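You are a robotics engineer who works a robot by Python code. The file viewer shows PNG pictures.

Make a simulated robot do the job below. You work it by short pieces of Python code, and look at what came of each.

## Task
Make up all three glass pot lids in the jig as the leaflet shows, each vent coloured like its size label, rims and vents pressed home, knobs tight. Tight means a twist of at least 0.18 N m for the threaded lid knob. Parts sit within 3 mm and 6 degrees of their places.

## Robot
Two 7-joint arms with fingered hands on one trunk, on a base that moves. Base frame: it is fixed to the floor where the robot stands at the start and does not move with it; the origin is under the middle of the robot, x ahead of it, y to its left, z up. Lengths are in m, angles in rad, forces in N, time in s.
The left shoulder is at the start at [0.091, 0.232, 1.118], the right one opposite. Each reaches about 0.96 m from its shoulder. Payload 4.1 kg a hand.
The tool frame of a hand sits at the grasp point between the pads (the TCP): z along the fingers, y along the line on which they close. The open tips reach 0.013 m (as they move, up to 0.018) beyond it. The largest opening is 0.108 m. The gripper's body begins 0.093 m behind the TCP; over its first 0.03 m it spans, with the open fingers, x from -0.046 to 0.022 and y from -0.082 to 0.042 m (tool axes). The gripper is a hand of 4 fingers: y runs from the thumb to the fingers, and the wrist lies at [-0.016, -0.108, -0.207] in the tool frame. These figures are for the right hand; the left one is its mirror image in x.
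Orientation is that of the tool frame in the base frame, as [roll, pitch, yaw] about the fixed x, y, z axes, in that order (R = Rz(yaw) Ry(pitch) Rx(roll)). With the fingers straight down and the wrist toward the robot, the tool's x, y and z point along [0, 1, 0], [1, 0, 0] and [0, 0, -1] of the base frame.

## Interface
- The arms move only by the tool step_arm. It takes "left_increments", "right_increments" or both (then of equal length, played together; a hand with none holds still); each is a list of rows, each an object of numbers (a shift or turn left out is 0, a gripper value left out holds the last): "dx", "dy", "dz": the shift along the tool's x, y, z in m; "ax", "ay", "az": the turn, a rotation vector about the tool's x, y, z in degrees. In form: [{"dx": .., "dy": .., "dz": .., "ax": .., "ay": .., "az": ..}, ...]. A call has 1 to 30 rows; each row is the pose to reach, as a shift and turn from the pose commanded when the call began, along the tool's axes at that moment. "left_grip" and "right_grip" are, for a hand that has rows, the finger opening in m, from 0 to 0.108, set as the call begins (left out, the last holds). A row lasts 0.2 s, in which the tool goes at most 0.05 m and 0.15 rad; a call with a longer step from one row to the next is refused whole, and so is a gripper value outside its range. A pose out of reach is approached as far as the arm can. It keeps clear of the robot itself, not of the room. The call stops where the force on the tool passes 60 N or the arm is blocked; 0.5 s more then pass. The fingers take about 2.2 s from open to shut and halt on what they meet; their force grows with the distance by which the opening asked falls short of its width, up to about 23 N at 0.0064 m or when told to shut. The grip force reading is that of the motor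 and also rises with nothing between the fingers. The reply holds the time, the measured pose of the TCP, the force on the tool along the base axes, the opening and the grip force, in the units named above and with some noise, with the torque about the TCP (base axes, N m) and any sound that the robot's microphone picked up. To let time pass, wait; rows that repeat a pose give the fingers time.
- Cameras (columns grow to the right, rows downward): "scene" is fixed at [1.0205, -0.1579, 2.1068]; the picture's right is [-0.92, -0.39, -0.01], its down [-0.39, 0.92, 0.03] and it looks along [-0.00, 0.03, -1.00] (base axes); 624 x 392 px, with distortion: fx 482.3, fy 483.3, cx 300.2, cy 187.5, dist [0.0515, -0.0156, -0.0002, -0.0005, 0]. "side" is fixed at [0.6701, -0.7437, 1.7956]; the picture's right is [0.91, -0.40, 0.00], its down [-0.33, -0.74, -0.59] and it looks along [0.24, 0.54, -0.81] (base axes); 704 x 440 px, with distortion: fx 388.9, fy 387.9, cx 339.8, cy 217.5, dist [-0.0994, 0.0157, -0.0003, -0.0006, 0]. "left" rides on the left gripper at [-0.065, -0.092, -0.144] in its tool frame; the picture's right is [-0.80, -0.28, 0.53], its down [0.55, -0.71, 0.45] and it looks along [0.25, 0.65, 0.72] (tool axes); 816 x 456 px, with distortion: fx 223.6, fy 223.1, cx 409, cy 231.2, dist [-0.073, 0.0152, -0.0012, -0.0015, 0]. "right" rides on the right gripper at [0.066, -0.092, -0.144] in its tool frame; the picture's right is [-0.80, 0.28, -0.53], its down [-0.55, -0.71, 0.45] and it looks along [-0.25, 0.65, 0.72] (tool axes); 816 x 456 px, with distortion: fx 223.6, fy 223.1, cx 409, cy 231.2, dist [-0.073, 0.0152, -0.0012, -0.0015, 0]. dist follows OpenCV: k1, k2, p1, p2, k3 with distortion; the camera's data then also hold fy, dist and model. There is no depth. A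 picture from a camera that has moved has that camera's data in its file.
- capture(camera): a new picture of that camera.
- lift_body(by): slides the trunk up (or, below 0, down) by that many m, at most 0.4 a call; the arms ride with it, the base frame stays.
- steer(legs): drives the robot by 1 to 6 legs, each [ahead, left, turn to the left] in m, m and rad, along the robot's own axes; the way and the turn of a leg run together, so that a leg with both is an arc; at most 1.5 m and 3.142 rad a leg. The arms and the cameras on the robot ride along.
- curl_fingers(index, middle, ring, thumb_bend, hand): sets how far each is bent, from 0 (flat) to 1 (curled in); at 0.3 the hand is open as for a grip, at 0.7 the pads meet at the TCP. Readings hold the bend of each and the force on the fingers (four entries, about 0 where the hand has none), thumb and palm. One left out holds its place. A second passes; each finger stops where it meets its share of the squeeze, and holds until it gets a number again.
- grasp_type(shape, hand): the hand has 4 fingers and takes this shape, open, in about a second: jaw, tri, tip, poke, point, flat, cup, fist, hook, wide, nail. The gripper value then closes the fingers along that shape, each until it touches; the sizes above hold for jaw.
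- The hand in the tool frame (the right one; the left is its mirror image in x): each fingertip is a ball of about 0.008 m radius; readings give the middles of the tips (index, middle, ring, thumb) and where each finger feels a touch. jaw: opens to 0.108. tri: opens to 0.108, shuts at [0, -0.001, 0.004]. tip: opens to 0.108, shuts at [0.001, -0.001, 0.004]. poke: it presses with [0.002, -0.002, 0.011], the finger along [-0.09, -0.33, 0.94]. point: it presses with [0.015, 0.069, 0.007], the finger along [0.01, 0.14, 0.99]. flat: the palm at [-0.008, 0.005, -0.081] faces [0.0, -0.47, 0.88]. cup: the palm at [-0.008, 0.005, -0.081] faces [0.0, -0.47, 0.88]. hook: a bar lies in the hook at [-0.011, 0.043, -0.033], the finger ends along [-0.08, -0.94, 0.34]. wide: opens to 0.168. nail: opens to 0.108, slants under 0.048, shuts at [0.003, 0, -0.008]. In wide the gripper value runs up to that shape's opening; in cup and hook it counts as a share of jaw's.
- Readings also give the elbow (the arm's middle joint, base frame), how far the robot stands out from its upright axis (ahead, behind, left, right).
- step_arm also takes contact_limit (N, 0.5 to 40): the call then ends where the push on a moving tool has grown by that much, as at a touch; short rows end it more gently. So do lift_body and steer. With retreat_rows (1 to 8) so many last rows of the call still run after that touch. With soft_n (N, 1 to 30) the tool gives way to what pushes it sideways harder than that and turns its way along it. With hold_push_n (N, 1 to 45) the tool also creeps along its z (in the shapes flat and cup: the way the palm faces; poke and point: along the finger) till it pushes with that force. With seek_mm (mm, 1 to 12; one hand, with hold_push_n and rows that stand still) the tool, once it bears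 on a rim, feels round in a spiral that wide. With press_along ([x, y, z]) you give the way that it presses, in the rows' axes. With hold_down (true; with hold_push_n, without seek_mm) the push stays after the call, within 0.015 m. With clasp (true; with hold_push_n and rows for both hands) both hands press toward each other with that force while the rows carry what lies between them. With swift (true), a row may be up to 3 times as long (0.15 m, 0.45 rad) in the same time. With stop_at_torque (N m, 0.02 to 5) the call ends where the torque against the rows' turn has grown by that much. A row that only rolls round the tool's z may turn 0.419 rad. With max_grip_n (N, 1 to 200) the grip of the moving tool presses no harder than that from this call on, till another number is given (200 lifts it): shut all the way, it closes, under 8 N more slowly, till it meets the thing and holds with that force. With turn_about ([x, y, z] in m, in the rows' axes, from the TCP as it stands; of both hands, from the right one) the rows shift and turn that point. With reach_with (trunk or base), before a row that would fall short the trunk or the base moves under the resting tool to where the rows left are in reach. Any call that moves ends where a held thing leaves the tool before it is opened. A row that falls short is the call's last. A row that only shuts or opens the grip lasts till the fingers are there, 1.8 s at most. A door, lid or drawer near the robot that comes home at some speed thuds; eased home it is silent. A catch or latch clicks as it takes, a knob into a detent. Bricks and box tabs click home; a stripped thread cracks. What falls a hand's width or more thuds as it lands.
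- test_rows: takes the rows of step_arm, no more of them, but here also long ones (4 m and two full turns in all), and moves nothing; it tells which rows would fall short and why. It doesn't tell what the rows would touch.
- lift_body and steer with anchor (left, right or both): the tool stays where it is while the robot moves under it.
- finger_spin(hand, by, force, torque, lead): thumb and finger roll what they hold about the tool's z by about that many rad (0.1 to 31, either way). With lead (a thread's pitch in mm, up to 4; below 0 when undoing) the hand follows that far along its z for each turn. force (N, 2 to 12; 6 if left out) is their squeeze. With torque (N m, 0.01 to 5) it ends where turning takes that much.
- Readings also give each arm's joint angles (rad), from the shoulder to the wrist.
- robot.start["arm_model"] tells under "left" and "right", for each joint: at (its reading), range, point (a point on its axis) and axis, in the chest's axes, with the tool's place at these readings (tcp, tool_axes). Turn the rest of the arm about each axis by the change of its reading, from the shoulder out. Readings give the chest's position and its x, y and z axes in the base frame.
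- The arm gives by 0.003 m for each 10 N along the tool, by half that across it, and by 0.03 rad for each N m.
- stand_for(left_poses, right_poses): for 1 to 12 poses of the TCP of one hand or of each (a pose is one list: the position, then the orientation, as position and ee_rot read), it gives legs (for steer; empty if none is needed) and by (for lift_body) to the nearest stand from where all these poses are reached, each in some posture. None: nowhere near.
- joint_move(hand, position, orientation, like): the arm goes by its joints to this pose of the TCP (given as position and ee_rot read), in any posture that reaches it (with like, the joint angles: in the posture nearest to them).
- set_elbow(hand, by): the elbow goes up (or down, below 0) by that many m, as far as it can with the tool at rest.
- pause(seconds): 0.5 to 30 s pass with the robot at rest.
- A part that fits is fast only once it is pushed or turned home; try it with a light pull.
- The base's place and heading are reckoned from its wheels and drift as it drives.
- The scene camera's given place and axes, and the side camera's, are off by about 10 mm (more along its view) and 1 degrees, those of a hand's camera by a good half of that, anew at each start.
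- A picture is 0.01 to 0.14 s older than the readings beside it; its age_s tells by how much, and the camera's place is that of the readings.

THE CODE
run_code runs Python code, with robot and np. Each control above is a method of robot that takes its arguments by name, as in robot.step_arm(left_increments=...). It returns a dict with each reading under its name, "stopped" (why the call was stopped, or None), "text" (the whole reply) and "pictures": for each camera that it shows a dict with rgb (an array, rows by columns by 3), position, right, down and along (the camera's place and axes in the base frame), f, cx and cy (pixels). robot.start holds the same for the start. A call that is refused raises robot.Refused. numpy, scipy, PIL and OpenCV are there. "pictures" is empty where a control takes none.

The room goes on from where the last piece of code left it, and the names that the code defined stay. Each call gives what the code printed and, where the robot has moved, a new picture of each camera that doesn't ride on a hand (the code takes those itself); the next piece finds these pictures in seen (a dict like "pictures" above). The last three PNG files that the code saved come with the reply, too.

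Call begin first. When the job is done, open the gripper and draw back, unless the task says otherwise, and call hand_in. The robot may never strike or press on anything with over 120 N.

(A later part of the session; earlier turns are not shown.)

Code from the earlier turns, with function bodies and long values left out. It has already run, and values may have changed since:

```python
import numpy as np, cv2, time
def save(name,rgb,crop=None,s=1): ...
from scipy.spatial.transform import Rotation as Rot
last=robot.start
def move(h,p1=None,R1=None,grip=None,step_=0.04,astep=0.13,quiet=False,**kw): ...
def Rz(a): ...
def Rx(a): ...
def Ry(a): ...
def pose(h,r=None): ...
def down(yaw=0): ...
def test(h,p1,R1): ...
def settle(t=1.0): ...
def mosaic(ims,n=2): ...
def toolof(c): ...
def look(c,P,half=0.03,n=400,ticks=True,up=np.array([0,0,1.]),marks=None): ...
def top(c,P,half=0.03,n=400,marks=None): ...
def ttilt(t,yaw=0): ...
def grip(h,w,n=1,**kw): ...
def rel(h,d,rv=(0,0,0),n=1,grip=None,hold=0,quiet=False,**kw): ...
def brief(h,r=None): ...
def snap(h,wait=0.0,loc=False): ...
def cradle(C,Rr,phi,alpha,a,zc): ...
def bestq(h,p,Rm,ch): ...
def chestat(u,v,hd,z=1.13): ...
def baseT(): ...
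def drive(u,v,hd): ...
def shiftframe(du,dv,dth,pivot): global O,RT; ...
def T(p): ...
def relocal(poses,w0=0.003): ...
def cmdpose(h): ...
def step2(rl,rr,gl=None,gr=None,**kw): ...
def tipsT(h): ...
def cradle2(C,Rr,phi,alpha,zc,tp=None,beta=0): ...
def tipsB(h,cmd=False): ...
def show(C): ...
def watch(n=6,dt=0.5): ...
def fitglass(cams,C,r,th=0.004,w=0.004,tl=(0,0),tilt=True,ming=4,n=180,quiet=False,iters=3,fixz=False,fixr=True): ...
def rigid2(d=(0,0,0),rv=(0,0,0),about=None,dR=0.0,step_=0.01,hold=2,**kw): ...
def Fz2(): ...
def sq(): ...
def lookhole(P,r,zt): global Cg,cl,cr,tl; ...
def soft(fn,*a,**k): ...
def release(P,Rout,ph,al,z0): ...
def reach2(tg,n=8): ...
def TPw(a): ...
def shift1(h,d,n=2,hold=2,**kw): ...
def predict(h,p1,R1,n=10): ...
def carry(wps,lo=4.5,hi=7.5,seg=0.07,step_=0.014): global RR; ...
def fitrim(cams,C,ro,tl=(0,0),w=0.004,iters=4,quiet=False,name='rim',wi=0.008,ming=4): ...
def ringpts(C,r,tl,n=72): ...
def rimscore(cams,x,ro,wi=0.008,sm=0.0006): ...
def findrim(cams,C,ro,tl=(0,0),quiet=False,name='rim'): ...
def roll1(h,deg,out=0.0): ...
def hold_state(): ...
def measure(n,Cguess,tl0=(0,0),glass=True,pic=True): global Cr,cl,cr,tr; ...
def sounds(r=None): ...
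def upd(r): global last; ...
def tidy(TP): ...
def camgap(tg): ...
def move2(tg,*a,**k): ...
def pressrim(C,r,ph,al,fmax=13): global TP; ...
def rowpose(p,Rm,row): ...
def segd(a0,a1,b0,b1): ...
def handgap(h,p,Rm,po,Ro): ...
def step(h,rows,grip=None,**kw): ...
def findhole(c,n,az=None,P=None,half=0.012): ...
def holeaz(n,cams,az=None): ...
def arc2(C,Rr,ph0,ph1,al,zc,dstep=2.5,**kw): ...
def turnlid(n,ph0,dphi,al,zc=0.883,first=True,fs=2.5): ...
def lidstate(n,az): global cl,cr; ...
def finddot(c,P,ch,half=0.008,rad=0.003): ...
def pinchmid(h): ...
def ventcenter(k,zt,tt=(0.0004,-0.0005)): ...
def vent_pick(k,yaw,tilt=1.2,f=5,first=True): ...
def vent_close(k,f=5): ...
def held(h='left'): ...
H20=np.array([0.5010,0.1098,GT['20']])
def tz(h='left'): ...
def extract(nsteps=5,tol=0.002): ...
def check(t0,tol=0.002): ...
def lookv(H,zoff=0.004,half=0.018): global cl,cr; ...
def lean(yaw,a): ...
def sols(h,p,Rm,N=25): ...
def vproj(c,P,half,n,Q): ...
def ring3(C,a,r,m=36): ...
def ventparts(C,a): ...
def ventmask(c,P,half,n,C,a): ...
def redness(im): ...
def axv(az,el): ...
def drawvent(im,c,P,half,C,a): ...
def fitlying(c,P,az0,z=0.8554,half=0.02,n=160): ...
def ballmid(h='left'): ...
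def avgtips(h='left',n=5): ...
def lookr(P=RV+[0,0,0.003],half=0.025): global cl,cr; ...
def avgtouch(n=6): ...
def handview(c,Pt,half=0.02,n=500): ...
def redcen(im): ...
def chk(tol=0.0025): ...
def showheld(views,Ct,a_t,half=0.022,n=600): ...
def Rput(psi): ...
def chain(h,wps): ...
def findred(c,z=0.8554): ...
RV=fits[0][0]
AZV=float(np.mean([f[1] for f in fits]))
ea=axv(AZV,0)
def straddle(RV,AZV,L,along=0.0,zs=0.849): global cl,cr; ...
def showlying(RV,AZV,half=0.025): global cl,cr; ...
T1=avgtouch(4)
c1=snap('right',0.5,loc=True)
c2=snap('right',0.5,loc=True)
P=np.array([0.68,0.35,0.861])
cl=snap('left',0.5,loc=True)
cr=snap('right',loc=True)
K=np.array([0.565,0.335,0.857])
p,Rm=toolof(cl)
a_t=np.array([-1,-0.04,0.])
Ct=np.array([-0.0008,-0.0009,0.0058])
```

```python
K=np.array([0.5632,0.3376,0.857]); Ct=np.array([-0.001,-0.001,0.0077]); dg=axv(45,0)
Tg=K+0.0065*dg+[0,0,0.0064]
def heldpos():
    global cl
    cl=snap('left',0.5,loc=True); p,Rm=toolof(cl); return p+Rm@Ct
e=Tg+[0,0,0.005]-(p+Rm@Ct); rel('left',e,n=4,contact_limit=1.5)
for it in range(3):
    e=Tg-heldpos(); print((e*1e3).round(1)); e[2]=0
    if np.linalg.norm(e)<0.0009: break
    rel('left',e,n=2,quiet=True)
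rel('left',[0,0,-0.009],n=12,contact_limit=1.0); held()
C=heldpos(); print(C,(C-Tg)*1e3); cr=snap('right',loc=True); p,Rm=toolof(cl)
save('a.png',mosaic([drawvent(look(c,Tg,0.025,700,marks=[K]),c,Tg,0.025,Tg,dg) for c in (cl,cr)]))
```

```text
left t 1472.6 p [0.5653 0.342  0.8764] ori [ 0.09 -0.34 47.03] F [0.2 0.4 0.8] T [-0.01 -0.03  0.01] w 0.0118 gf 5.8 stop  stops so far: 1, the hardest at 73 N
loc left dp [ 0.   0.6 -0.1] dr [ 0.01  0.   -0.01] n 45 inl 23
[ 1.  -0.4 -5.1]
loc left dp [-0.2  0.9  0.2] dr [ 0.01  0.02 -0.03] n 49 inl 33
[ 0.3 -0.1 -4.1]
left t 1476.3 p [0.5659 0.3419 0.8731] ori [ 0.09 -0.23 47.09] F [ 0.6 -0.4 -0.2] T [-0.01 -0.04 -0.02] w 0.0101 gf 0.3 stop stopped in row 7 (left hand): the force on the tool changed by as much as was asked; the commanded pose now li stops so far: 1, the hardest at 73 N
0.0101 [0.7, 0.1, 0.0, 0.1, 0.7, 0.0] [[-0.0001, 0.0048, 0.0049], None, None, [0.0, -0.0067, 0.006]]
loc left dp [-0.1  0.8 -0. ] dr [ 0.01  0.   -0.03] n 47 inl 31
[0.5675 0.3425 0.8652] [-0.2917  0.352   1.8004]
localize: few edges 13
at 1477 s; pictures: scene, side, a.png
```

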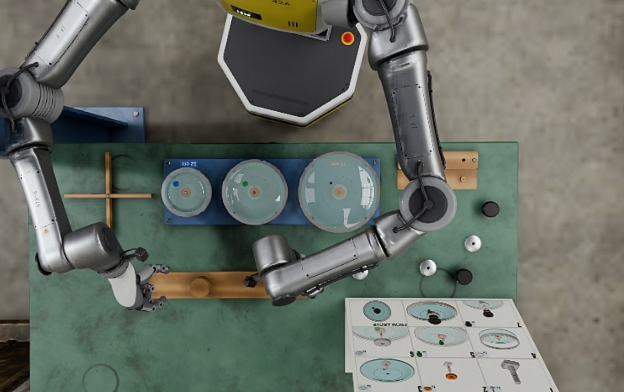

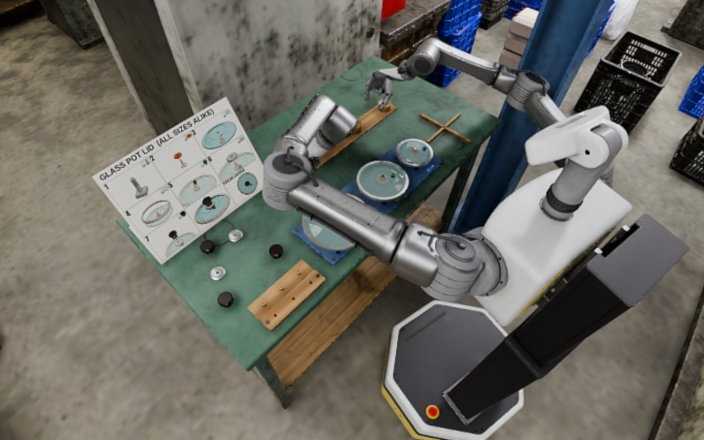

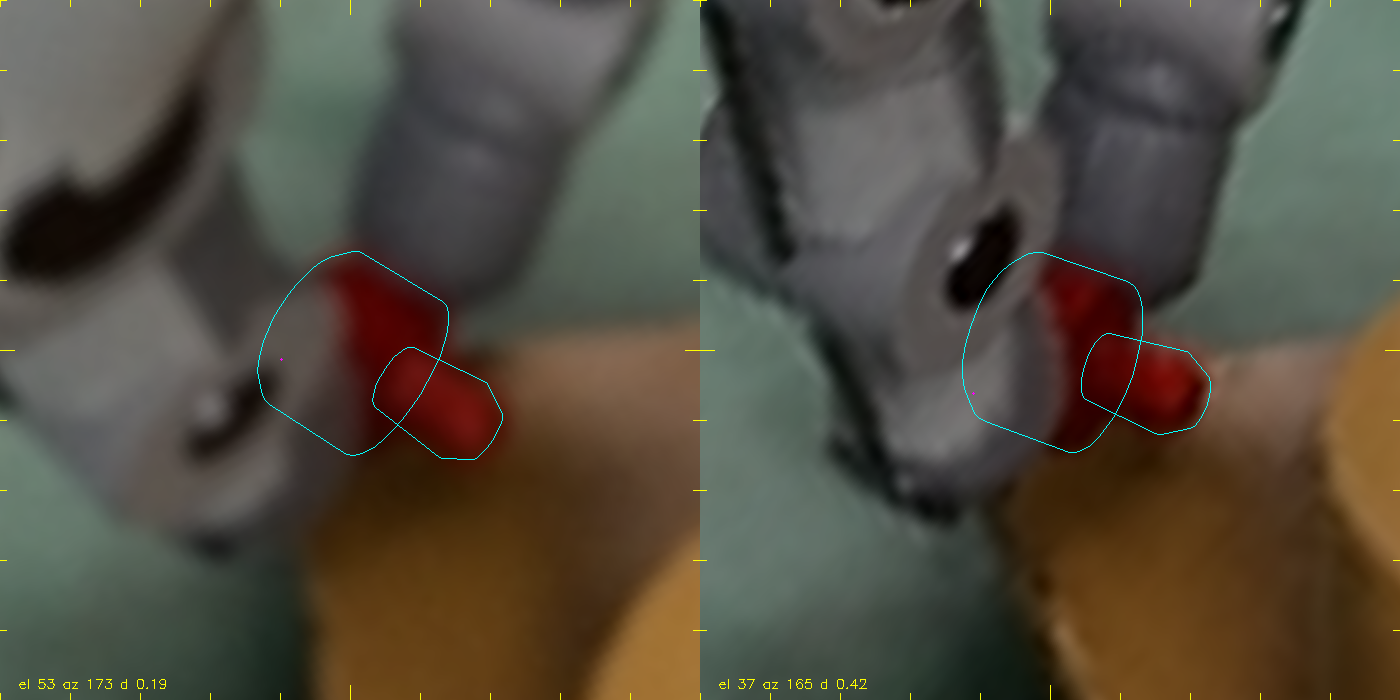

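```python
soft(grip,'left',0.024,5); held()
cl=snap('left',0.5,loc=True); f0=fitlying(cl,Tg,45,z=0.864); print(f0)
rel('left',[0,0,0.025],n=4)
cl=snap('left',0.5,loc=True);cr=snap('right',loc=True)
fits=[fitlying(c,Tg,45,z=0.864) for c in (cl,cr)]; print(fits)
save('a.png',mosaic([drawvent(look(c,Tg,0.025,700,marks=[K]),c,Tg,0.025,Tg,dg) for c in (cl,cr)]))
```

```text
0.0221 [0.0, 0.0, 0.0, 0.0, 0.1, 0.0] None
loc left dp [-0.2  0.8  0. ] dr [ 0.    0.02 -0.02] n 47 inl 32
(array([0.5693, 0.3431, 0.864 ]), np.float64(34.34255139902539), np.float64(5133.651423958056))
left t 1480.6 p [0.5646 0.3425 0.8962] ori [ 0.09 -0.34 47.03] F [-0.6  0.1 -0.5] T [ 0.    0.03 -0.01] w 0.0221 gf 0.1 stop  stops so far: 1, the hardest at 73 N
loc left dp [0.3 0.5 0. ] dr [ 0.01  0.01 -0.01] n 39 inl 16
localize: few edges 13
[(array([0.5682, 0.3423, 0.864 ]), np.float64(38.10632660612949), np.float64(4158.1492718352865)), (array([0.5684, 0.3416, 0.864 ]), np.float64(41.578284931665735), np.float64(3330.8634818528762))]
at 1481 s; pictures: scene, side, a.png
```

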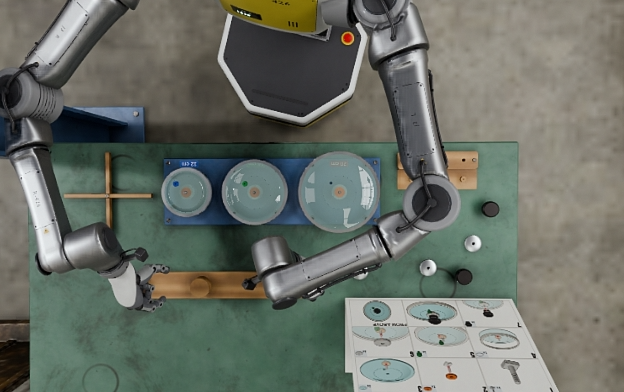

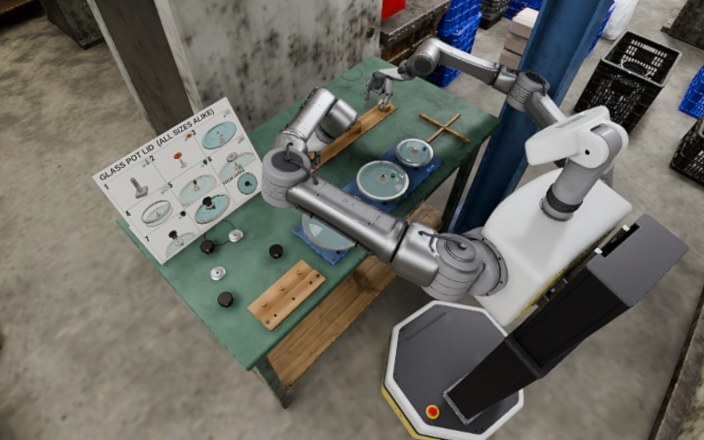

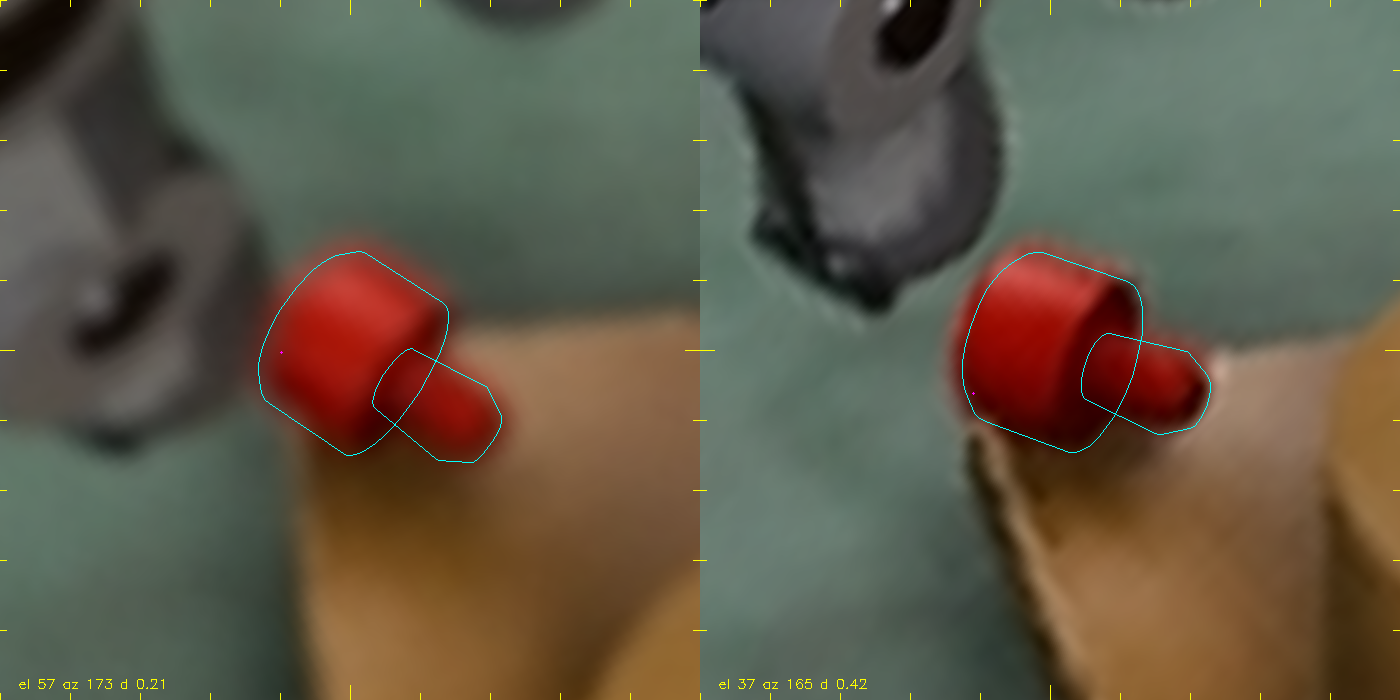

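```python
def redness(im):
    f=im.astype(float); return np.clip(((f[...,0]-f[...,1])/(f[...,0]+f[...,1]+25)-0.28)/0.22,0,1)
fits=[fitlying(c,Tg,45,z=0.864) for c in (cl,cr)]; print(fits)
RV=np.array([0.5676,0.3421,0.864]); AZV=45; ea=axv(AZV,0); el_=axv(AZV+90,0)
Rp=Rot.from_rotvec(np.radians(1.5)*ea).as_matrix()@lean(AZV,40)
bm=np.array([-0.0008,-0.001,0.0040])
pt=RV-0.0012*ea-Rp@bm
ok=chain('left',[(pt+[0,0,0.035],Rp),(pt,Rp)])
move('left',pt+[0,0,0.035],Rp,astep=0.1); print(last['left_joint angles'])
move('left',pt+[0,0,0.012],Rp,step_=0.01,contact_limit=1.5)
cl=snap('left',0.5,loc=True); p,Rm=toolof(cl); C,az,f=fitlying(cl,RV,AZV,z=0.864); print(C,az); e=C-0.0012*ea-(p+Rm@bm); print('err',e@ea*1e3,e@el_*1e3,e[2]*1e3)
showlying(RV,AZV)
```

```text
[(array([0.5682, 0.3422, 0.864 ]), np.float64(44.70865353066274), np.float64(139.7171449537485)), (array([0.5684, 0.3414, 0.864 ]), np.float64(47.76235452508835), np.float64(155.83190429111875))]
[0.564 0.34  0.902] [ 1.37  1.09 -1.4   1.95 -2.52  1.38 -0.54] margin 0.34 elbow [0.23 0.11 1.16] wrist [0.54 0.16 1.05]
[0.564 0.34  0.867] [ 1.32  1.06 -1.42  1.93 -2.59  1.37 -0.5 ] margin 0.28 elbow [0.24 0.11 1.14] wrist [0.54 0.16 1.01]
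left t 1483.0 p [0.5648 0.3392 0.9023] ori [  1.81 -39.88  44.05] F [-0.7 -0.9 -0.2] T [0.   0.01 0.01] w 0.0221 gf 0.0 stop  stops so far: 1, the hardest at 73 N
[1.372, 1.098, -1.393, 1.96, -2.512, 1.396, -0.538]
left t 1484.3 p [0.5652 0.3393 0.8788] ori [  2.04 -40.05  43.88] F [ 0.1 -0.5 -0.3] T [ 0.01 -0.05 -0.02] w 0.0221 gf 0.1 stop  stops so far: 1, the hardest at 73 N
localize: few edges 9
[0.567  0.3444 0.864 ] 25.98457023062683
err 0.6671949338222773 3.2856447988704587 -11.594762302712391
localize: few edges 13
balls [[0.5533 0.3552 0.8752]
 [0.5805 0.3262 0.8749]] mid at close [0.568  0.3407 0.8756]
at 1485 s; pictures: scene, side, a.png
```

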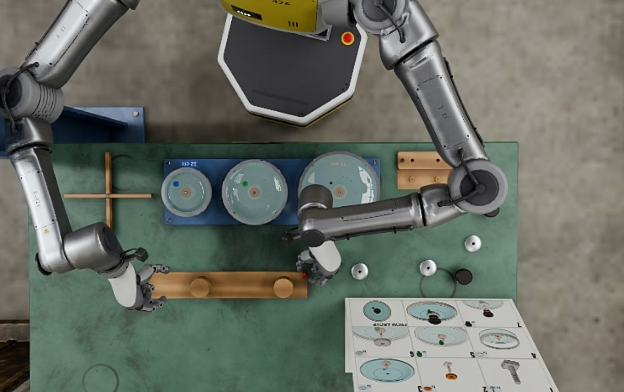

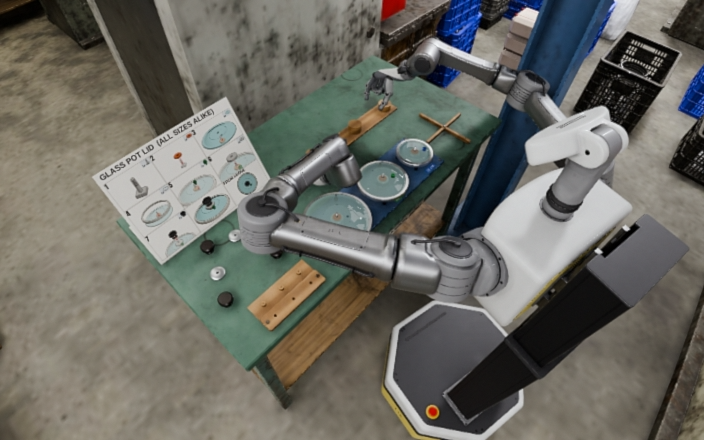

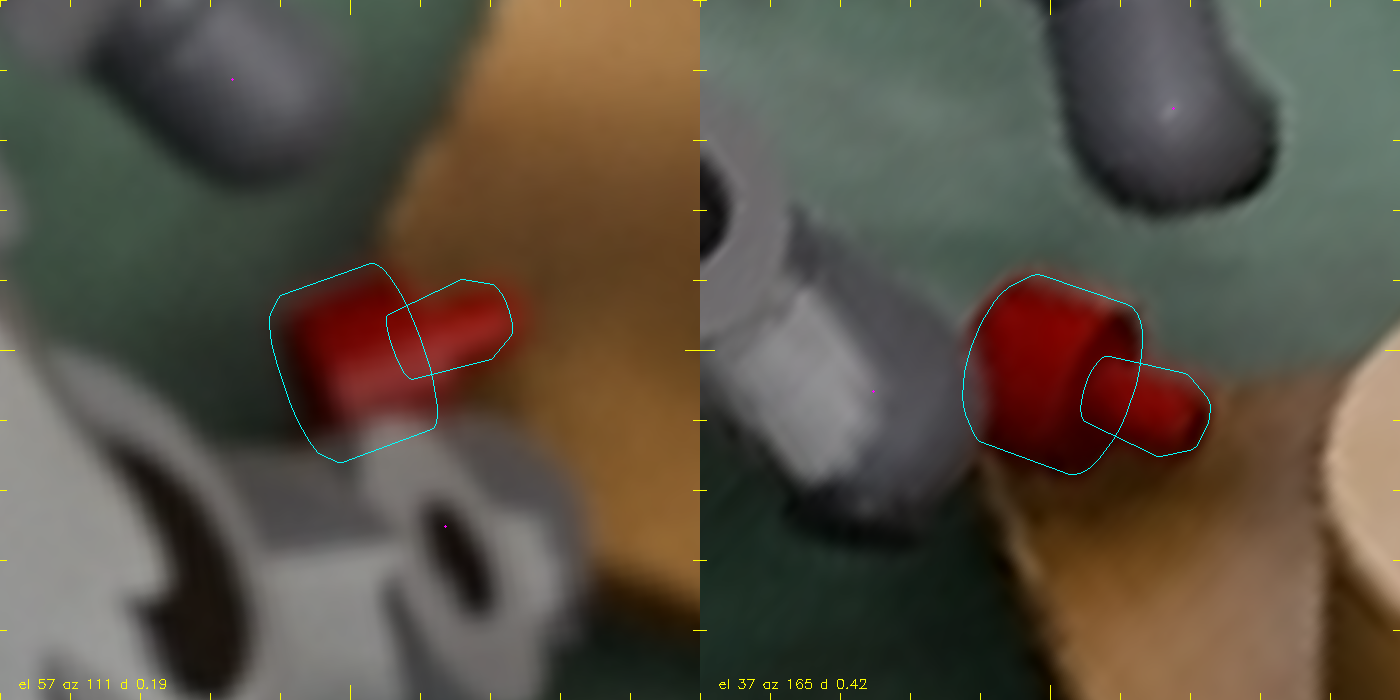

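```python
rel('left',0.001*el_+0.0003*ea+[0,0,-0.0112],n=8,contact_limit=1.2); held()
showlying(RV,AZV)
```

```text
left t 1487.3 p [0.5646 0.34   0.8671] ori [  1.87 -40.05  44.  ] F [0.1 0.6 0.6] T [-0.03 -0.01 -0.01] w 0.0221 gf 0.0 stop  stops so far: 1, the hardest at 73 N
0.0221 [0.1, 0.0, 0.0, 0.0, 0.1, 0.0] None
localize: few edges 13
balls [[0.5521 0.3556 0.8647]
 [0.5793 0.3267 0.8644]] mid at close [0.5668 0.3412 0.8652]
at 1488 s; pictures: scene, side, a.png
```

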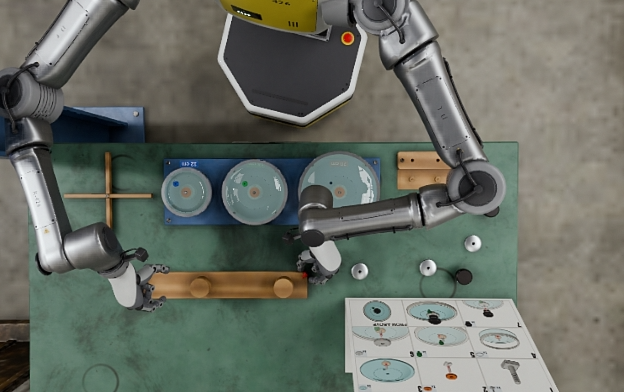

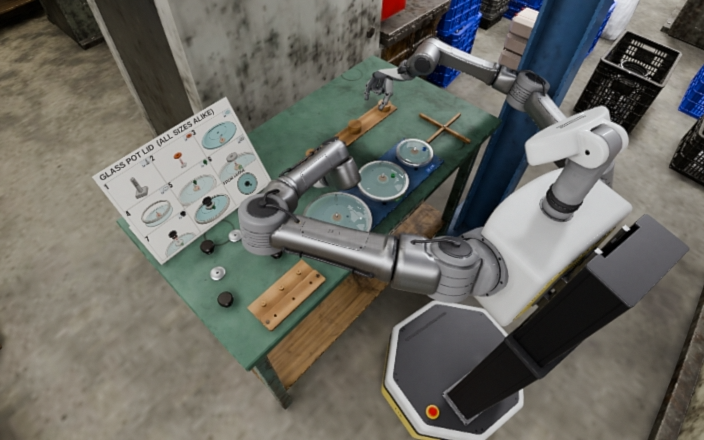

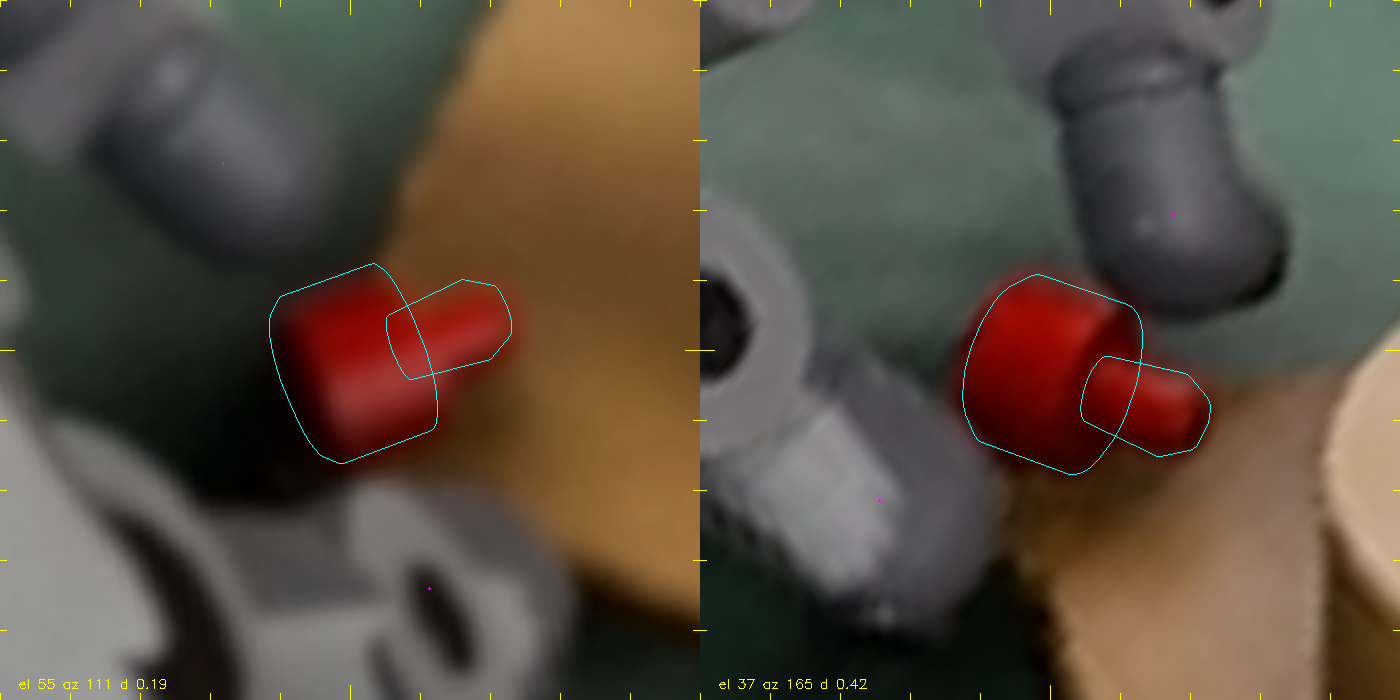

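```python
rel('left',-0.001*ea+[0,0,-0.0003],n=2)
r=grip('left',0.0,12,max_grip_n=5); brief('left'); held(); print(last['left_fingertips'])
settle(1.0); held()
showlying(RV,AZV)
```

```text
left t 1488.5 p [0.5628 0.3391 0.8666] ori [  2.04 -40.05  43.88] F [ 0.3 -0.2 -0.2] T [ 0.04 -0.01 -0.02] w 0.0221 gf 0.1 stop  stops so far: 1, the hardest at 73 N
left t 1492.0 p [0.563  0.339  0.8666] ori [  2.04 -40.05  43.88] F [-0.4 -1.4  0.4] T [-0.02 -0.   -0.01] w 0.0072 gf 4.4 stop  stops so far: 1, the hardest at 73 N
0.0072 [4.6, 0.0, 0.0, 0.0, 4.6, 0.0] [[-0.0016, 0.005, 0.0047], None, None, [0.0002, -0.0076, 0.0032]]
[[-0.0014, 0.0105, 0.0047], [0.0089, -0.003, -0.0608], [0.027, -0.0055, -0.0707], [-0.0004, -0.0136, 0.0027]]
0.0068 [4.7, 0.1, 0.0, 0.0, 4.8, 0.0] [[-0.0009, 0.0056, 0.0049], None, None, [-0.0002, -0.0073, 0.0028]]
localize: few edges 13
balls [[0.5588 0.3487 0.8638]
 [0.5744 0.3302 0.864 ]] mid at close [0.5663 0.3399 0.8636]
at 1494 s; pictures: scene, side, a.png
```

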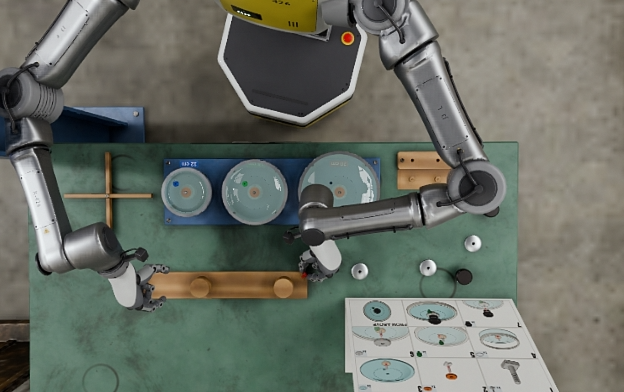

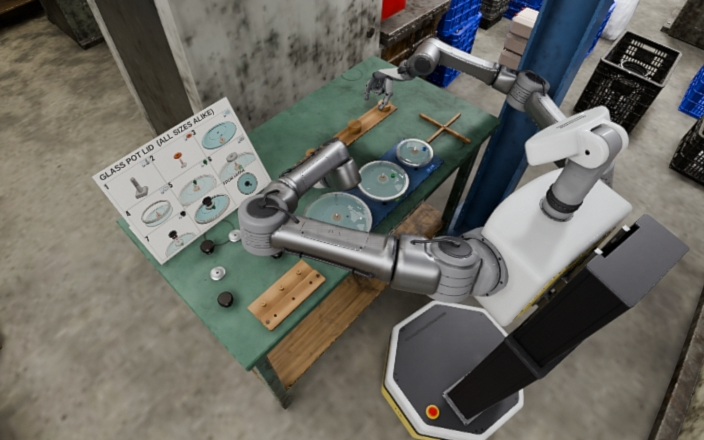

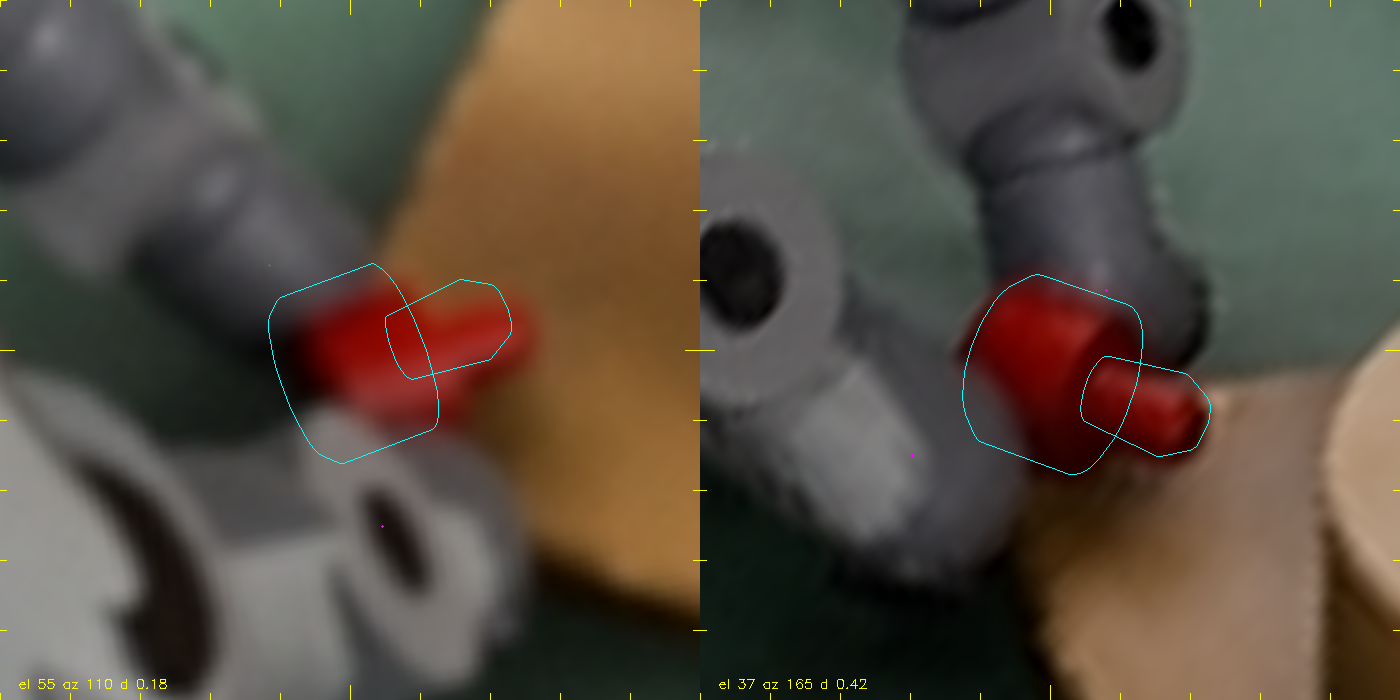

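```python
Rpick=pose('left')[1].copy(); a_t=Rpick.T@axv(43,0); print(a_t)
rel('left',[0,0,0.005],n=4); held()
T1=avgtouch(4); print(T1)
Cv=np.array([-0.001,-0.001,0.006])
i1=handview(snap('left'),Cv)
upd(robot.set_elbow(hand='left',by=0.08)); held(); print(last['left_joint angles'],T(np.array(last['left_elbow'])))
for i in range(4): settle(2); held()
i2=handview(snap('left'),Cv); print(redcen(i1),redcen(i2))
save('a.png',mosaic([i1,i2]))
```

```text
[-0.7654 -0.0383  0.6424]
left t 1494.8 p [0.5629 0.34   0.871 ] ori [  2.04 -40.05  43.88] F [ 0.1  0.4 -0.1] T [ 0.01 -0.    0.01] w 0.0075 gf 5.2 stop  stops so far: 1, the hardest at 73 N
0.0075 [4.6, 0.1, 0.0, 0.1, 4.5, 0.1] [[-0.0017, 0.005, 0.005], None, None, [0.0005, -0.0085, 0.003]]
[[-0.0008  0.0055  0.0048]
 [-0.     -0.0081  0.0033]]
0.0064 [4.9, 0.0, 0.1, 0.1, 4.9, 0.1] [[-0.0003, 0.005, 0.0057], None, None, [0.0001, -0.0079, 0.0034]]
[1.658, 1.014, -1.857, 1.932, -2.492, 1.234, -0.237] [0.2804 0.1185 1.223 ]
0.0065 [4.7, 0.0, 0.1, 0.1, 4.8, 0.0] [[-0.0011, 0.0049, 0.0044], None, None, [0.0002, -0.008, 0.004]]
0.0063 [4.7, 0.1, 0.0, 0.1, 4.8, 0.0] [[-0.0009, 0.0054, 0.0058], None, None, [-0.0003, -0.0084, 0.0042]]
0.0067 [4.7, 0.1, 0.0, 0.0, 4.7, 0.1] [[-0.0015, 0.005, 0.0055], None, None, [0.0, -0.0077, 0.0033]]
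0.0074 [4.4, 0.0, 0.0, 0.1, 4.4, 0.0] [[-0.0009, 0.0047, 0.0042], None, None, [-0.0002, -0.0074, 0.004]]
(array([24.3588, 23.6805]), np.float64(9708.462758029695)) (array([24.2659, 23.7878]), np.float64(9725.447189695493))
at 1506 s; pictures: scene, side, a.png
```

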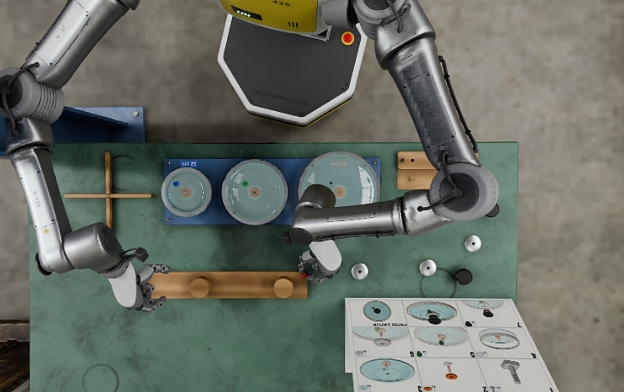

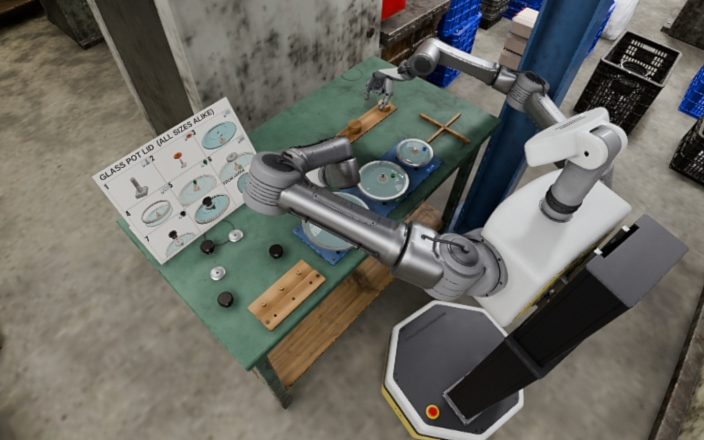

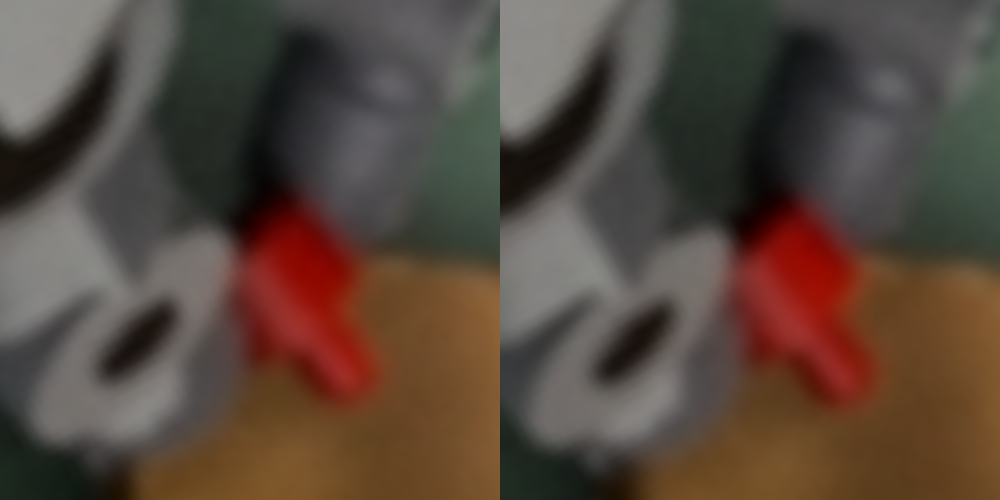

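```python
grip('left',0.0,8,max_grip_n=3.5); held(); settle(1.5); held(); chk()
PSI=-10
def Rput(psi):
    R0=lean(psi,-50); a=R0@a_t; ax=np.cross(a,[0,0,-1.]); return Rot.from_rotvec(ax).as_matrix()@R0
print(chain('left',[([0.55,0.33,0.90],Rpick),([0.50,0.29,0.905],down(0)),([0.45,0.26,0.935],Rput(PSI)),([0.50,0.11,0.94],Rput(PSI))]))
move('left',np.array([0.55,0.33,0.90]),Rpick,step_=0.015,quiet=True); chk()
move('left',np.array([0.50,0.29,0.905]),down(0),step_=0.015,astep=0.07); chk(); held()
Rob=Rz(10)@Ry(28)@down(0)
move('right',np.array([0.74,0.34,0.97]),Rob)
cl=snap('left',0.5,loc=True);cr=snap('right',loc=True)
Ct=np.array([-0.0007,-0.0012,0.0042])+0.002*a_t
save('a.png',showheld([(cl,cr)],Ct,a_t,n=700))
```

```text
0.0072 [3.5, 0.0, 0.0, 0.0, 3.6, 0.1] [[-0.0012, 0.0041, 0.005], None, None, [0.0002, -0.0079, 0.0025]]
0.0073 [3.2, 0.0, 0.0, 0.0, 3.1, 0.0] [[-0.0016, 0.0053, 0.0055], None, None, [0.0003, -0.0083, 0.0042]]
[0.55 0.33 0.9 ] [ 1.7   1.07 -1.86  1.98 -2.45  1.23 -0.28] margin 0.38 elbow [0.26 0.11 1.25] wrist [0.53 0.15 1.04]
[0.5   0.29  0.905] [ 1.97  1.16 -2.16  1.86 -1.96  0.84 -1.59] margin 0.41 elbow [0.25 0.07 1.32] wrist [0.48 0.18 1.11]
[0.45  0.26  0.935] [ 2.12  0.76 -2.33  1.95 -2.03  1.39 -1.73] margin 0.23 elbow [0.4  0.09 1.35] wrist [0.58 0.12 1.08]
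[0.5  0.11 0.94] [ 2.16  0.56 -2.16  2.24 -1.82  1.62 -1.36] margin 0.24 elbow [0.48 0.07 1.36] wrist [ 0.63 -0.03  1.08]
True
left t 1514.3 p [0.5    0.2922 0.9063] ori [-0.09 -0.29 -0.52] F [-0.6  0.5  0.5] T [-0.01 -0.01  0.  ] w 0.0073 gf 3.9 stop  stops so far: 1, the hardest at 73 N
0.0073 [3.2, 0.1, 0.1, 0.0, 3.2, 0.0] [[-0.0009, 0.0051, 0.0049], None, None, [-0.0002, -0.0084, 0.0027]]
right t 1515.7 p [0.7379 0.3387 0.97  ] ori [-0.03 27.9  10.08] F [ 0.5 -0.2 -0.1] T [-0.01  0.04  0.03] w 0.0521 gf 0.0 stop  stops so far: 1, the hardest at 73 N
loc left dp [-0.1 -0.6 -0.4] dr [-0.01  0.01 -0.  ] n 41 inl 23
loc right dp [-0.7  0.8  0.5] dr [ 0.02  0.05 -0.01] n 61 inl 43
at 1516 s; pictures: scene, side, a.png
```

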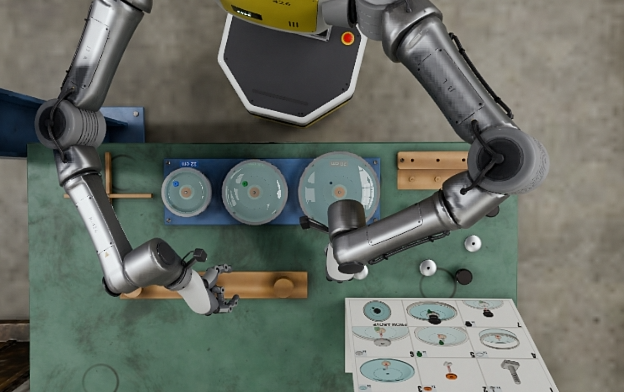

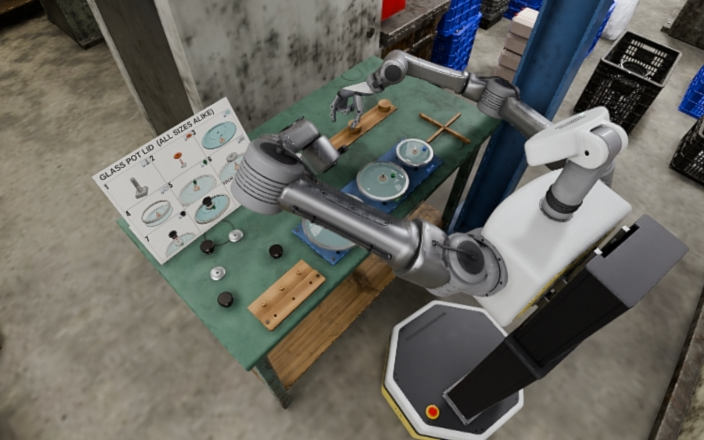

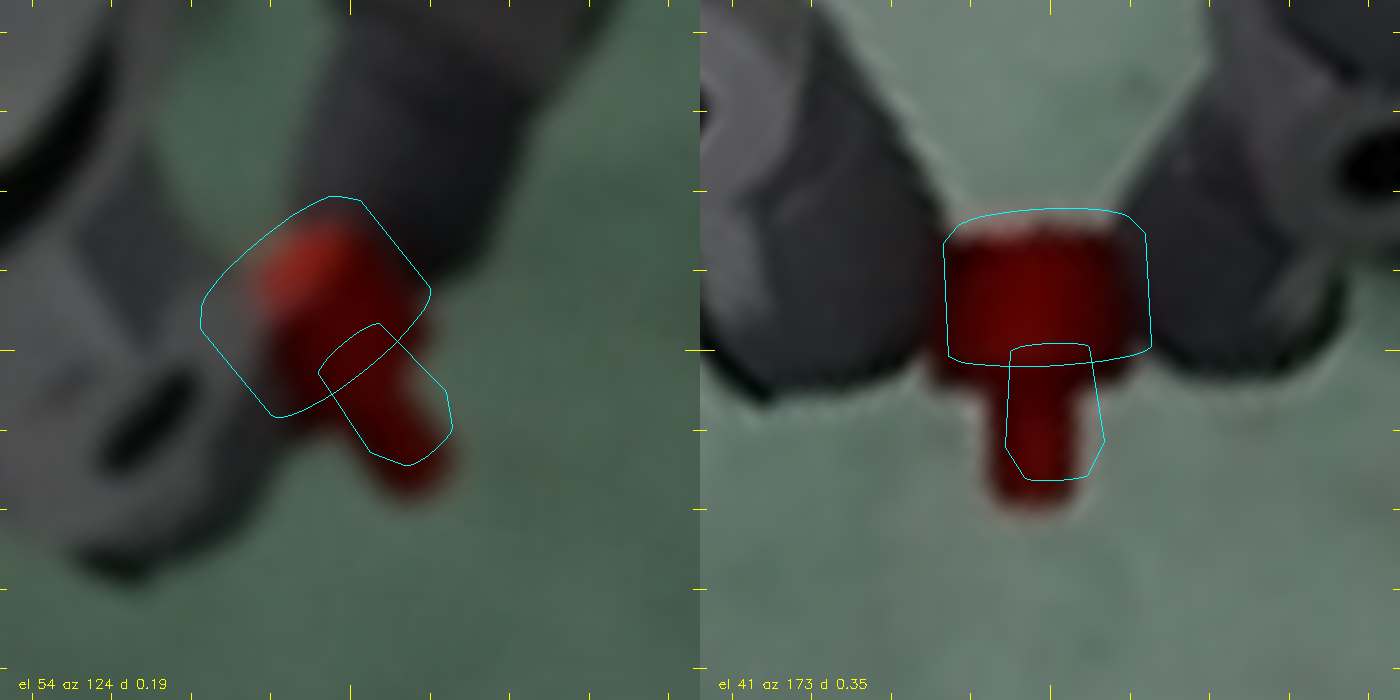

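```python
a_t=np.array([-0.755,-0.075,0.65]); a_t/=np.linalg.norm(a_t); Ct=np.array([-0.0023,-0.0024,0.0071]); St=Ct+0.012*a_t
def Rput(psi):
    R0=lean(psi,-50); a=R0@a_t; ax=np.cross(a,[0,0,-1.]); return Rot.from_rotvec(np.arcsin(np.linalg.norm(ax))*ax/np.linalg.norm(ax)).as_matrix()@R0
RP=Rput(PSI)
move('left',np.array([0.47,0.28,0.925]),lean(-5,-15),step_=0.015,astep=0.07,quiet=True); chk()
move('left',np.array([0.45,0.26,0.945]),RP,step_=0.015,astep=0.07); chk(); held(); print(last['left_joint angles'])
pt=H20+[0,0,0.024]-RP@St
print(test('left',pt,RP))
move('left',np.array([0.515,0.16,0.95]),RP,step_=0.015,quiet=True); chk()
move('left',pt,RP,step_=0.01); chk(); held(); print(last['left_joint angles'])
def lookp(H=H20,zoff=0.008,half=0.025,rightcam=True):
    global cl,cr
    cl=snap('left',0.5,loc=True);cr=snap('right',loc=True)
    p,Rm=toolof(cl); print('tip',p+Rm@St,'off',((p+Rm@St-H)*1e3).round(1)); P=H+[0,0,zoff]
    save('a.png',mosaic([drawvent(look(c,P,half,700,marks=np.r_[[H],ring3(H,[0,0,1.],0.0035,12)]),c,P,half,p+Rm@Ct,Rm@a_t) for c in (cl,cr)]))
lookp(zoff=0.015,half=0.035); save('b.png',cl['rgb'])
```

```text
left t 1519.9 p [0.4505 0.2602 0.9453] ori [ 6.51 49.1  -5.16] F [ 0.5  0.6 -0.2] T [0.01 0.01 0.01] w 0.0068 gf 3.6 stop  stops so far: 1, the hardest at 73 N
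0.0068 [3.3, 0.0, 0.0, 0.0, 3.2, 0.0] [[-0.0011, 0.0052, 0.0051], None, None, [-0.0008, -0.008, 0.0038]]
[2.063, 0.846, -2.213, 1.995, -2.103, 1.51, -1.742]
every row is in reach
left fingertips at the last pose, as now bent (base frame): [[0.964, -0.139, 0.941], [1.008, -0.147, 0.989], [1.004, -0.152, 1.008], [0.97, -0.163, 0.941]]
left t 1523.3 p [0.5047 0.1114 0.9478] ori [ 6.79 48.99 -4.65] F [ 0.3 -0.8  0.6] T [-0.02 -0.    0.01] w 0.0068 gf 4.0 stop  stops so far: 1, the hardest at 73 N
0.0068 [3.2, 0.0, 0.0, 0.0, 3.1, 0.0] [[-0.0015, 0.0057, 0.0042], None, None, [0.0007, -0.008, 0.0034]]
[2.08, 0.616, -2.042, 2.26, -1.859, 1.768, -1.356]
loc left dp [ 0.9 -1.3  0.1] dr [ 0.02 -0.02 -0.03] n 91 inl 46
loc right dp [0.  0.2 0.2] dr [0.   0.03 0.06] n 62 inl 45
tip [0.5012 0.1093 0.9292] off [ 0.2 -0.5 26.7]
at 1524 s; pictures: scene, side, a.png, b.png
```

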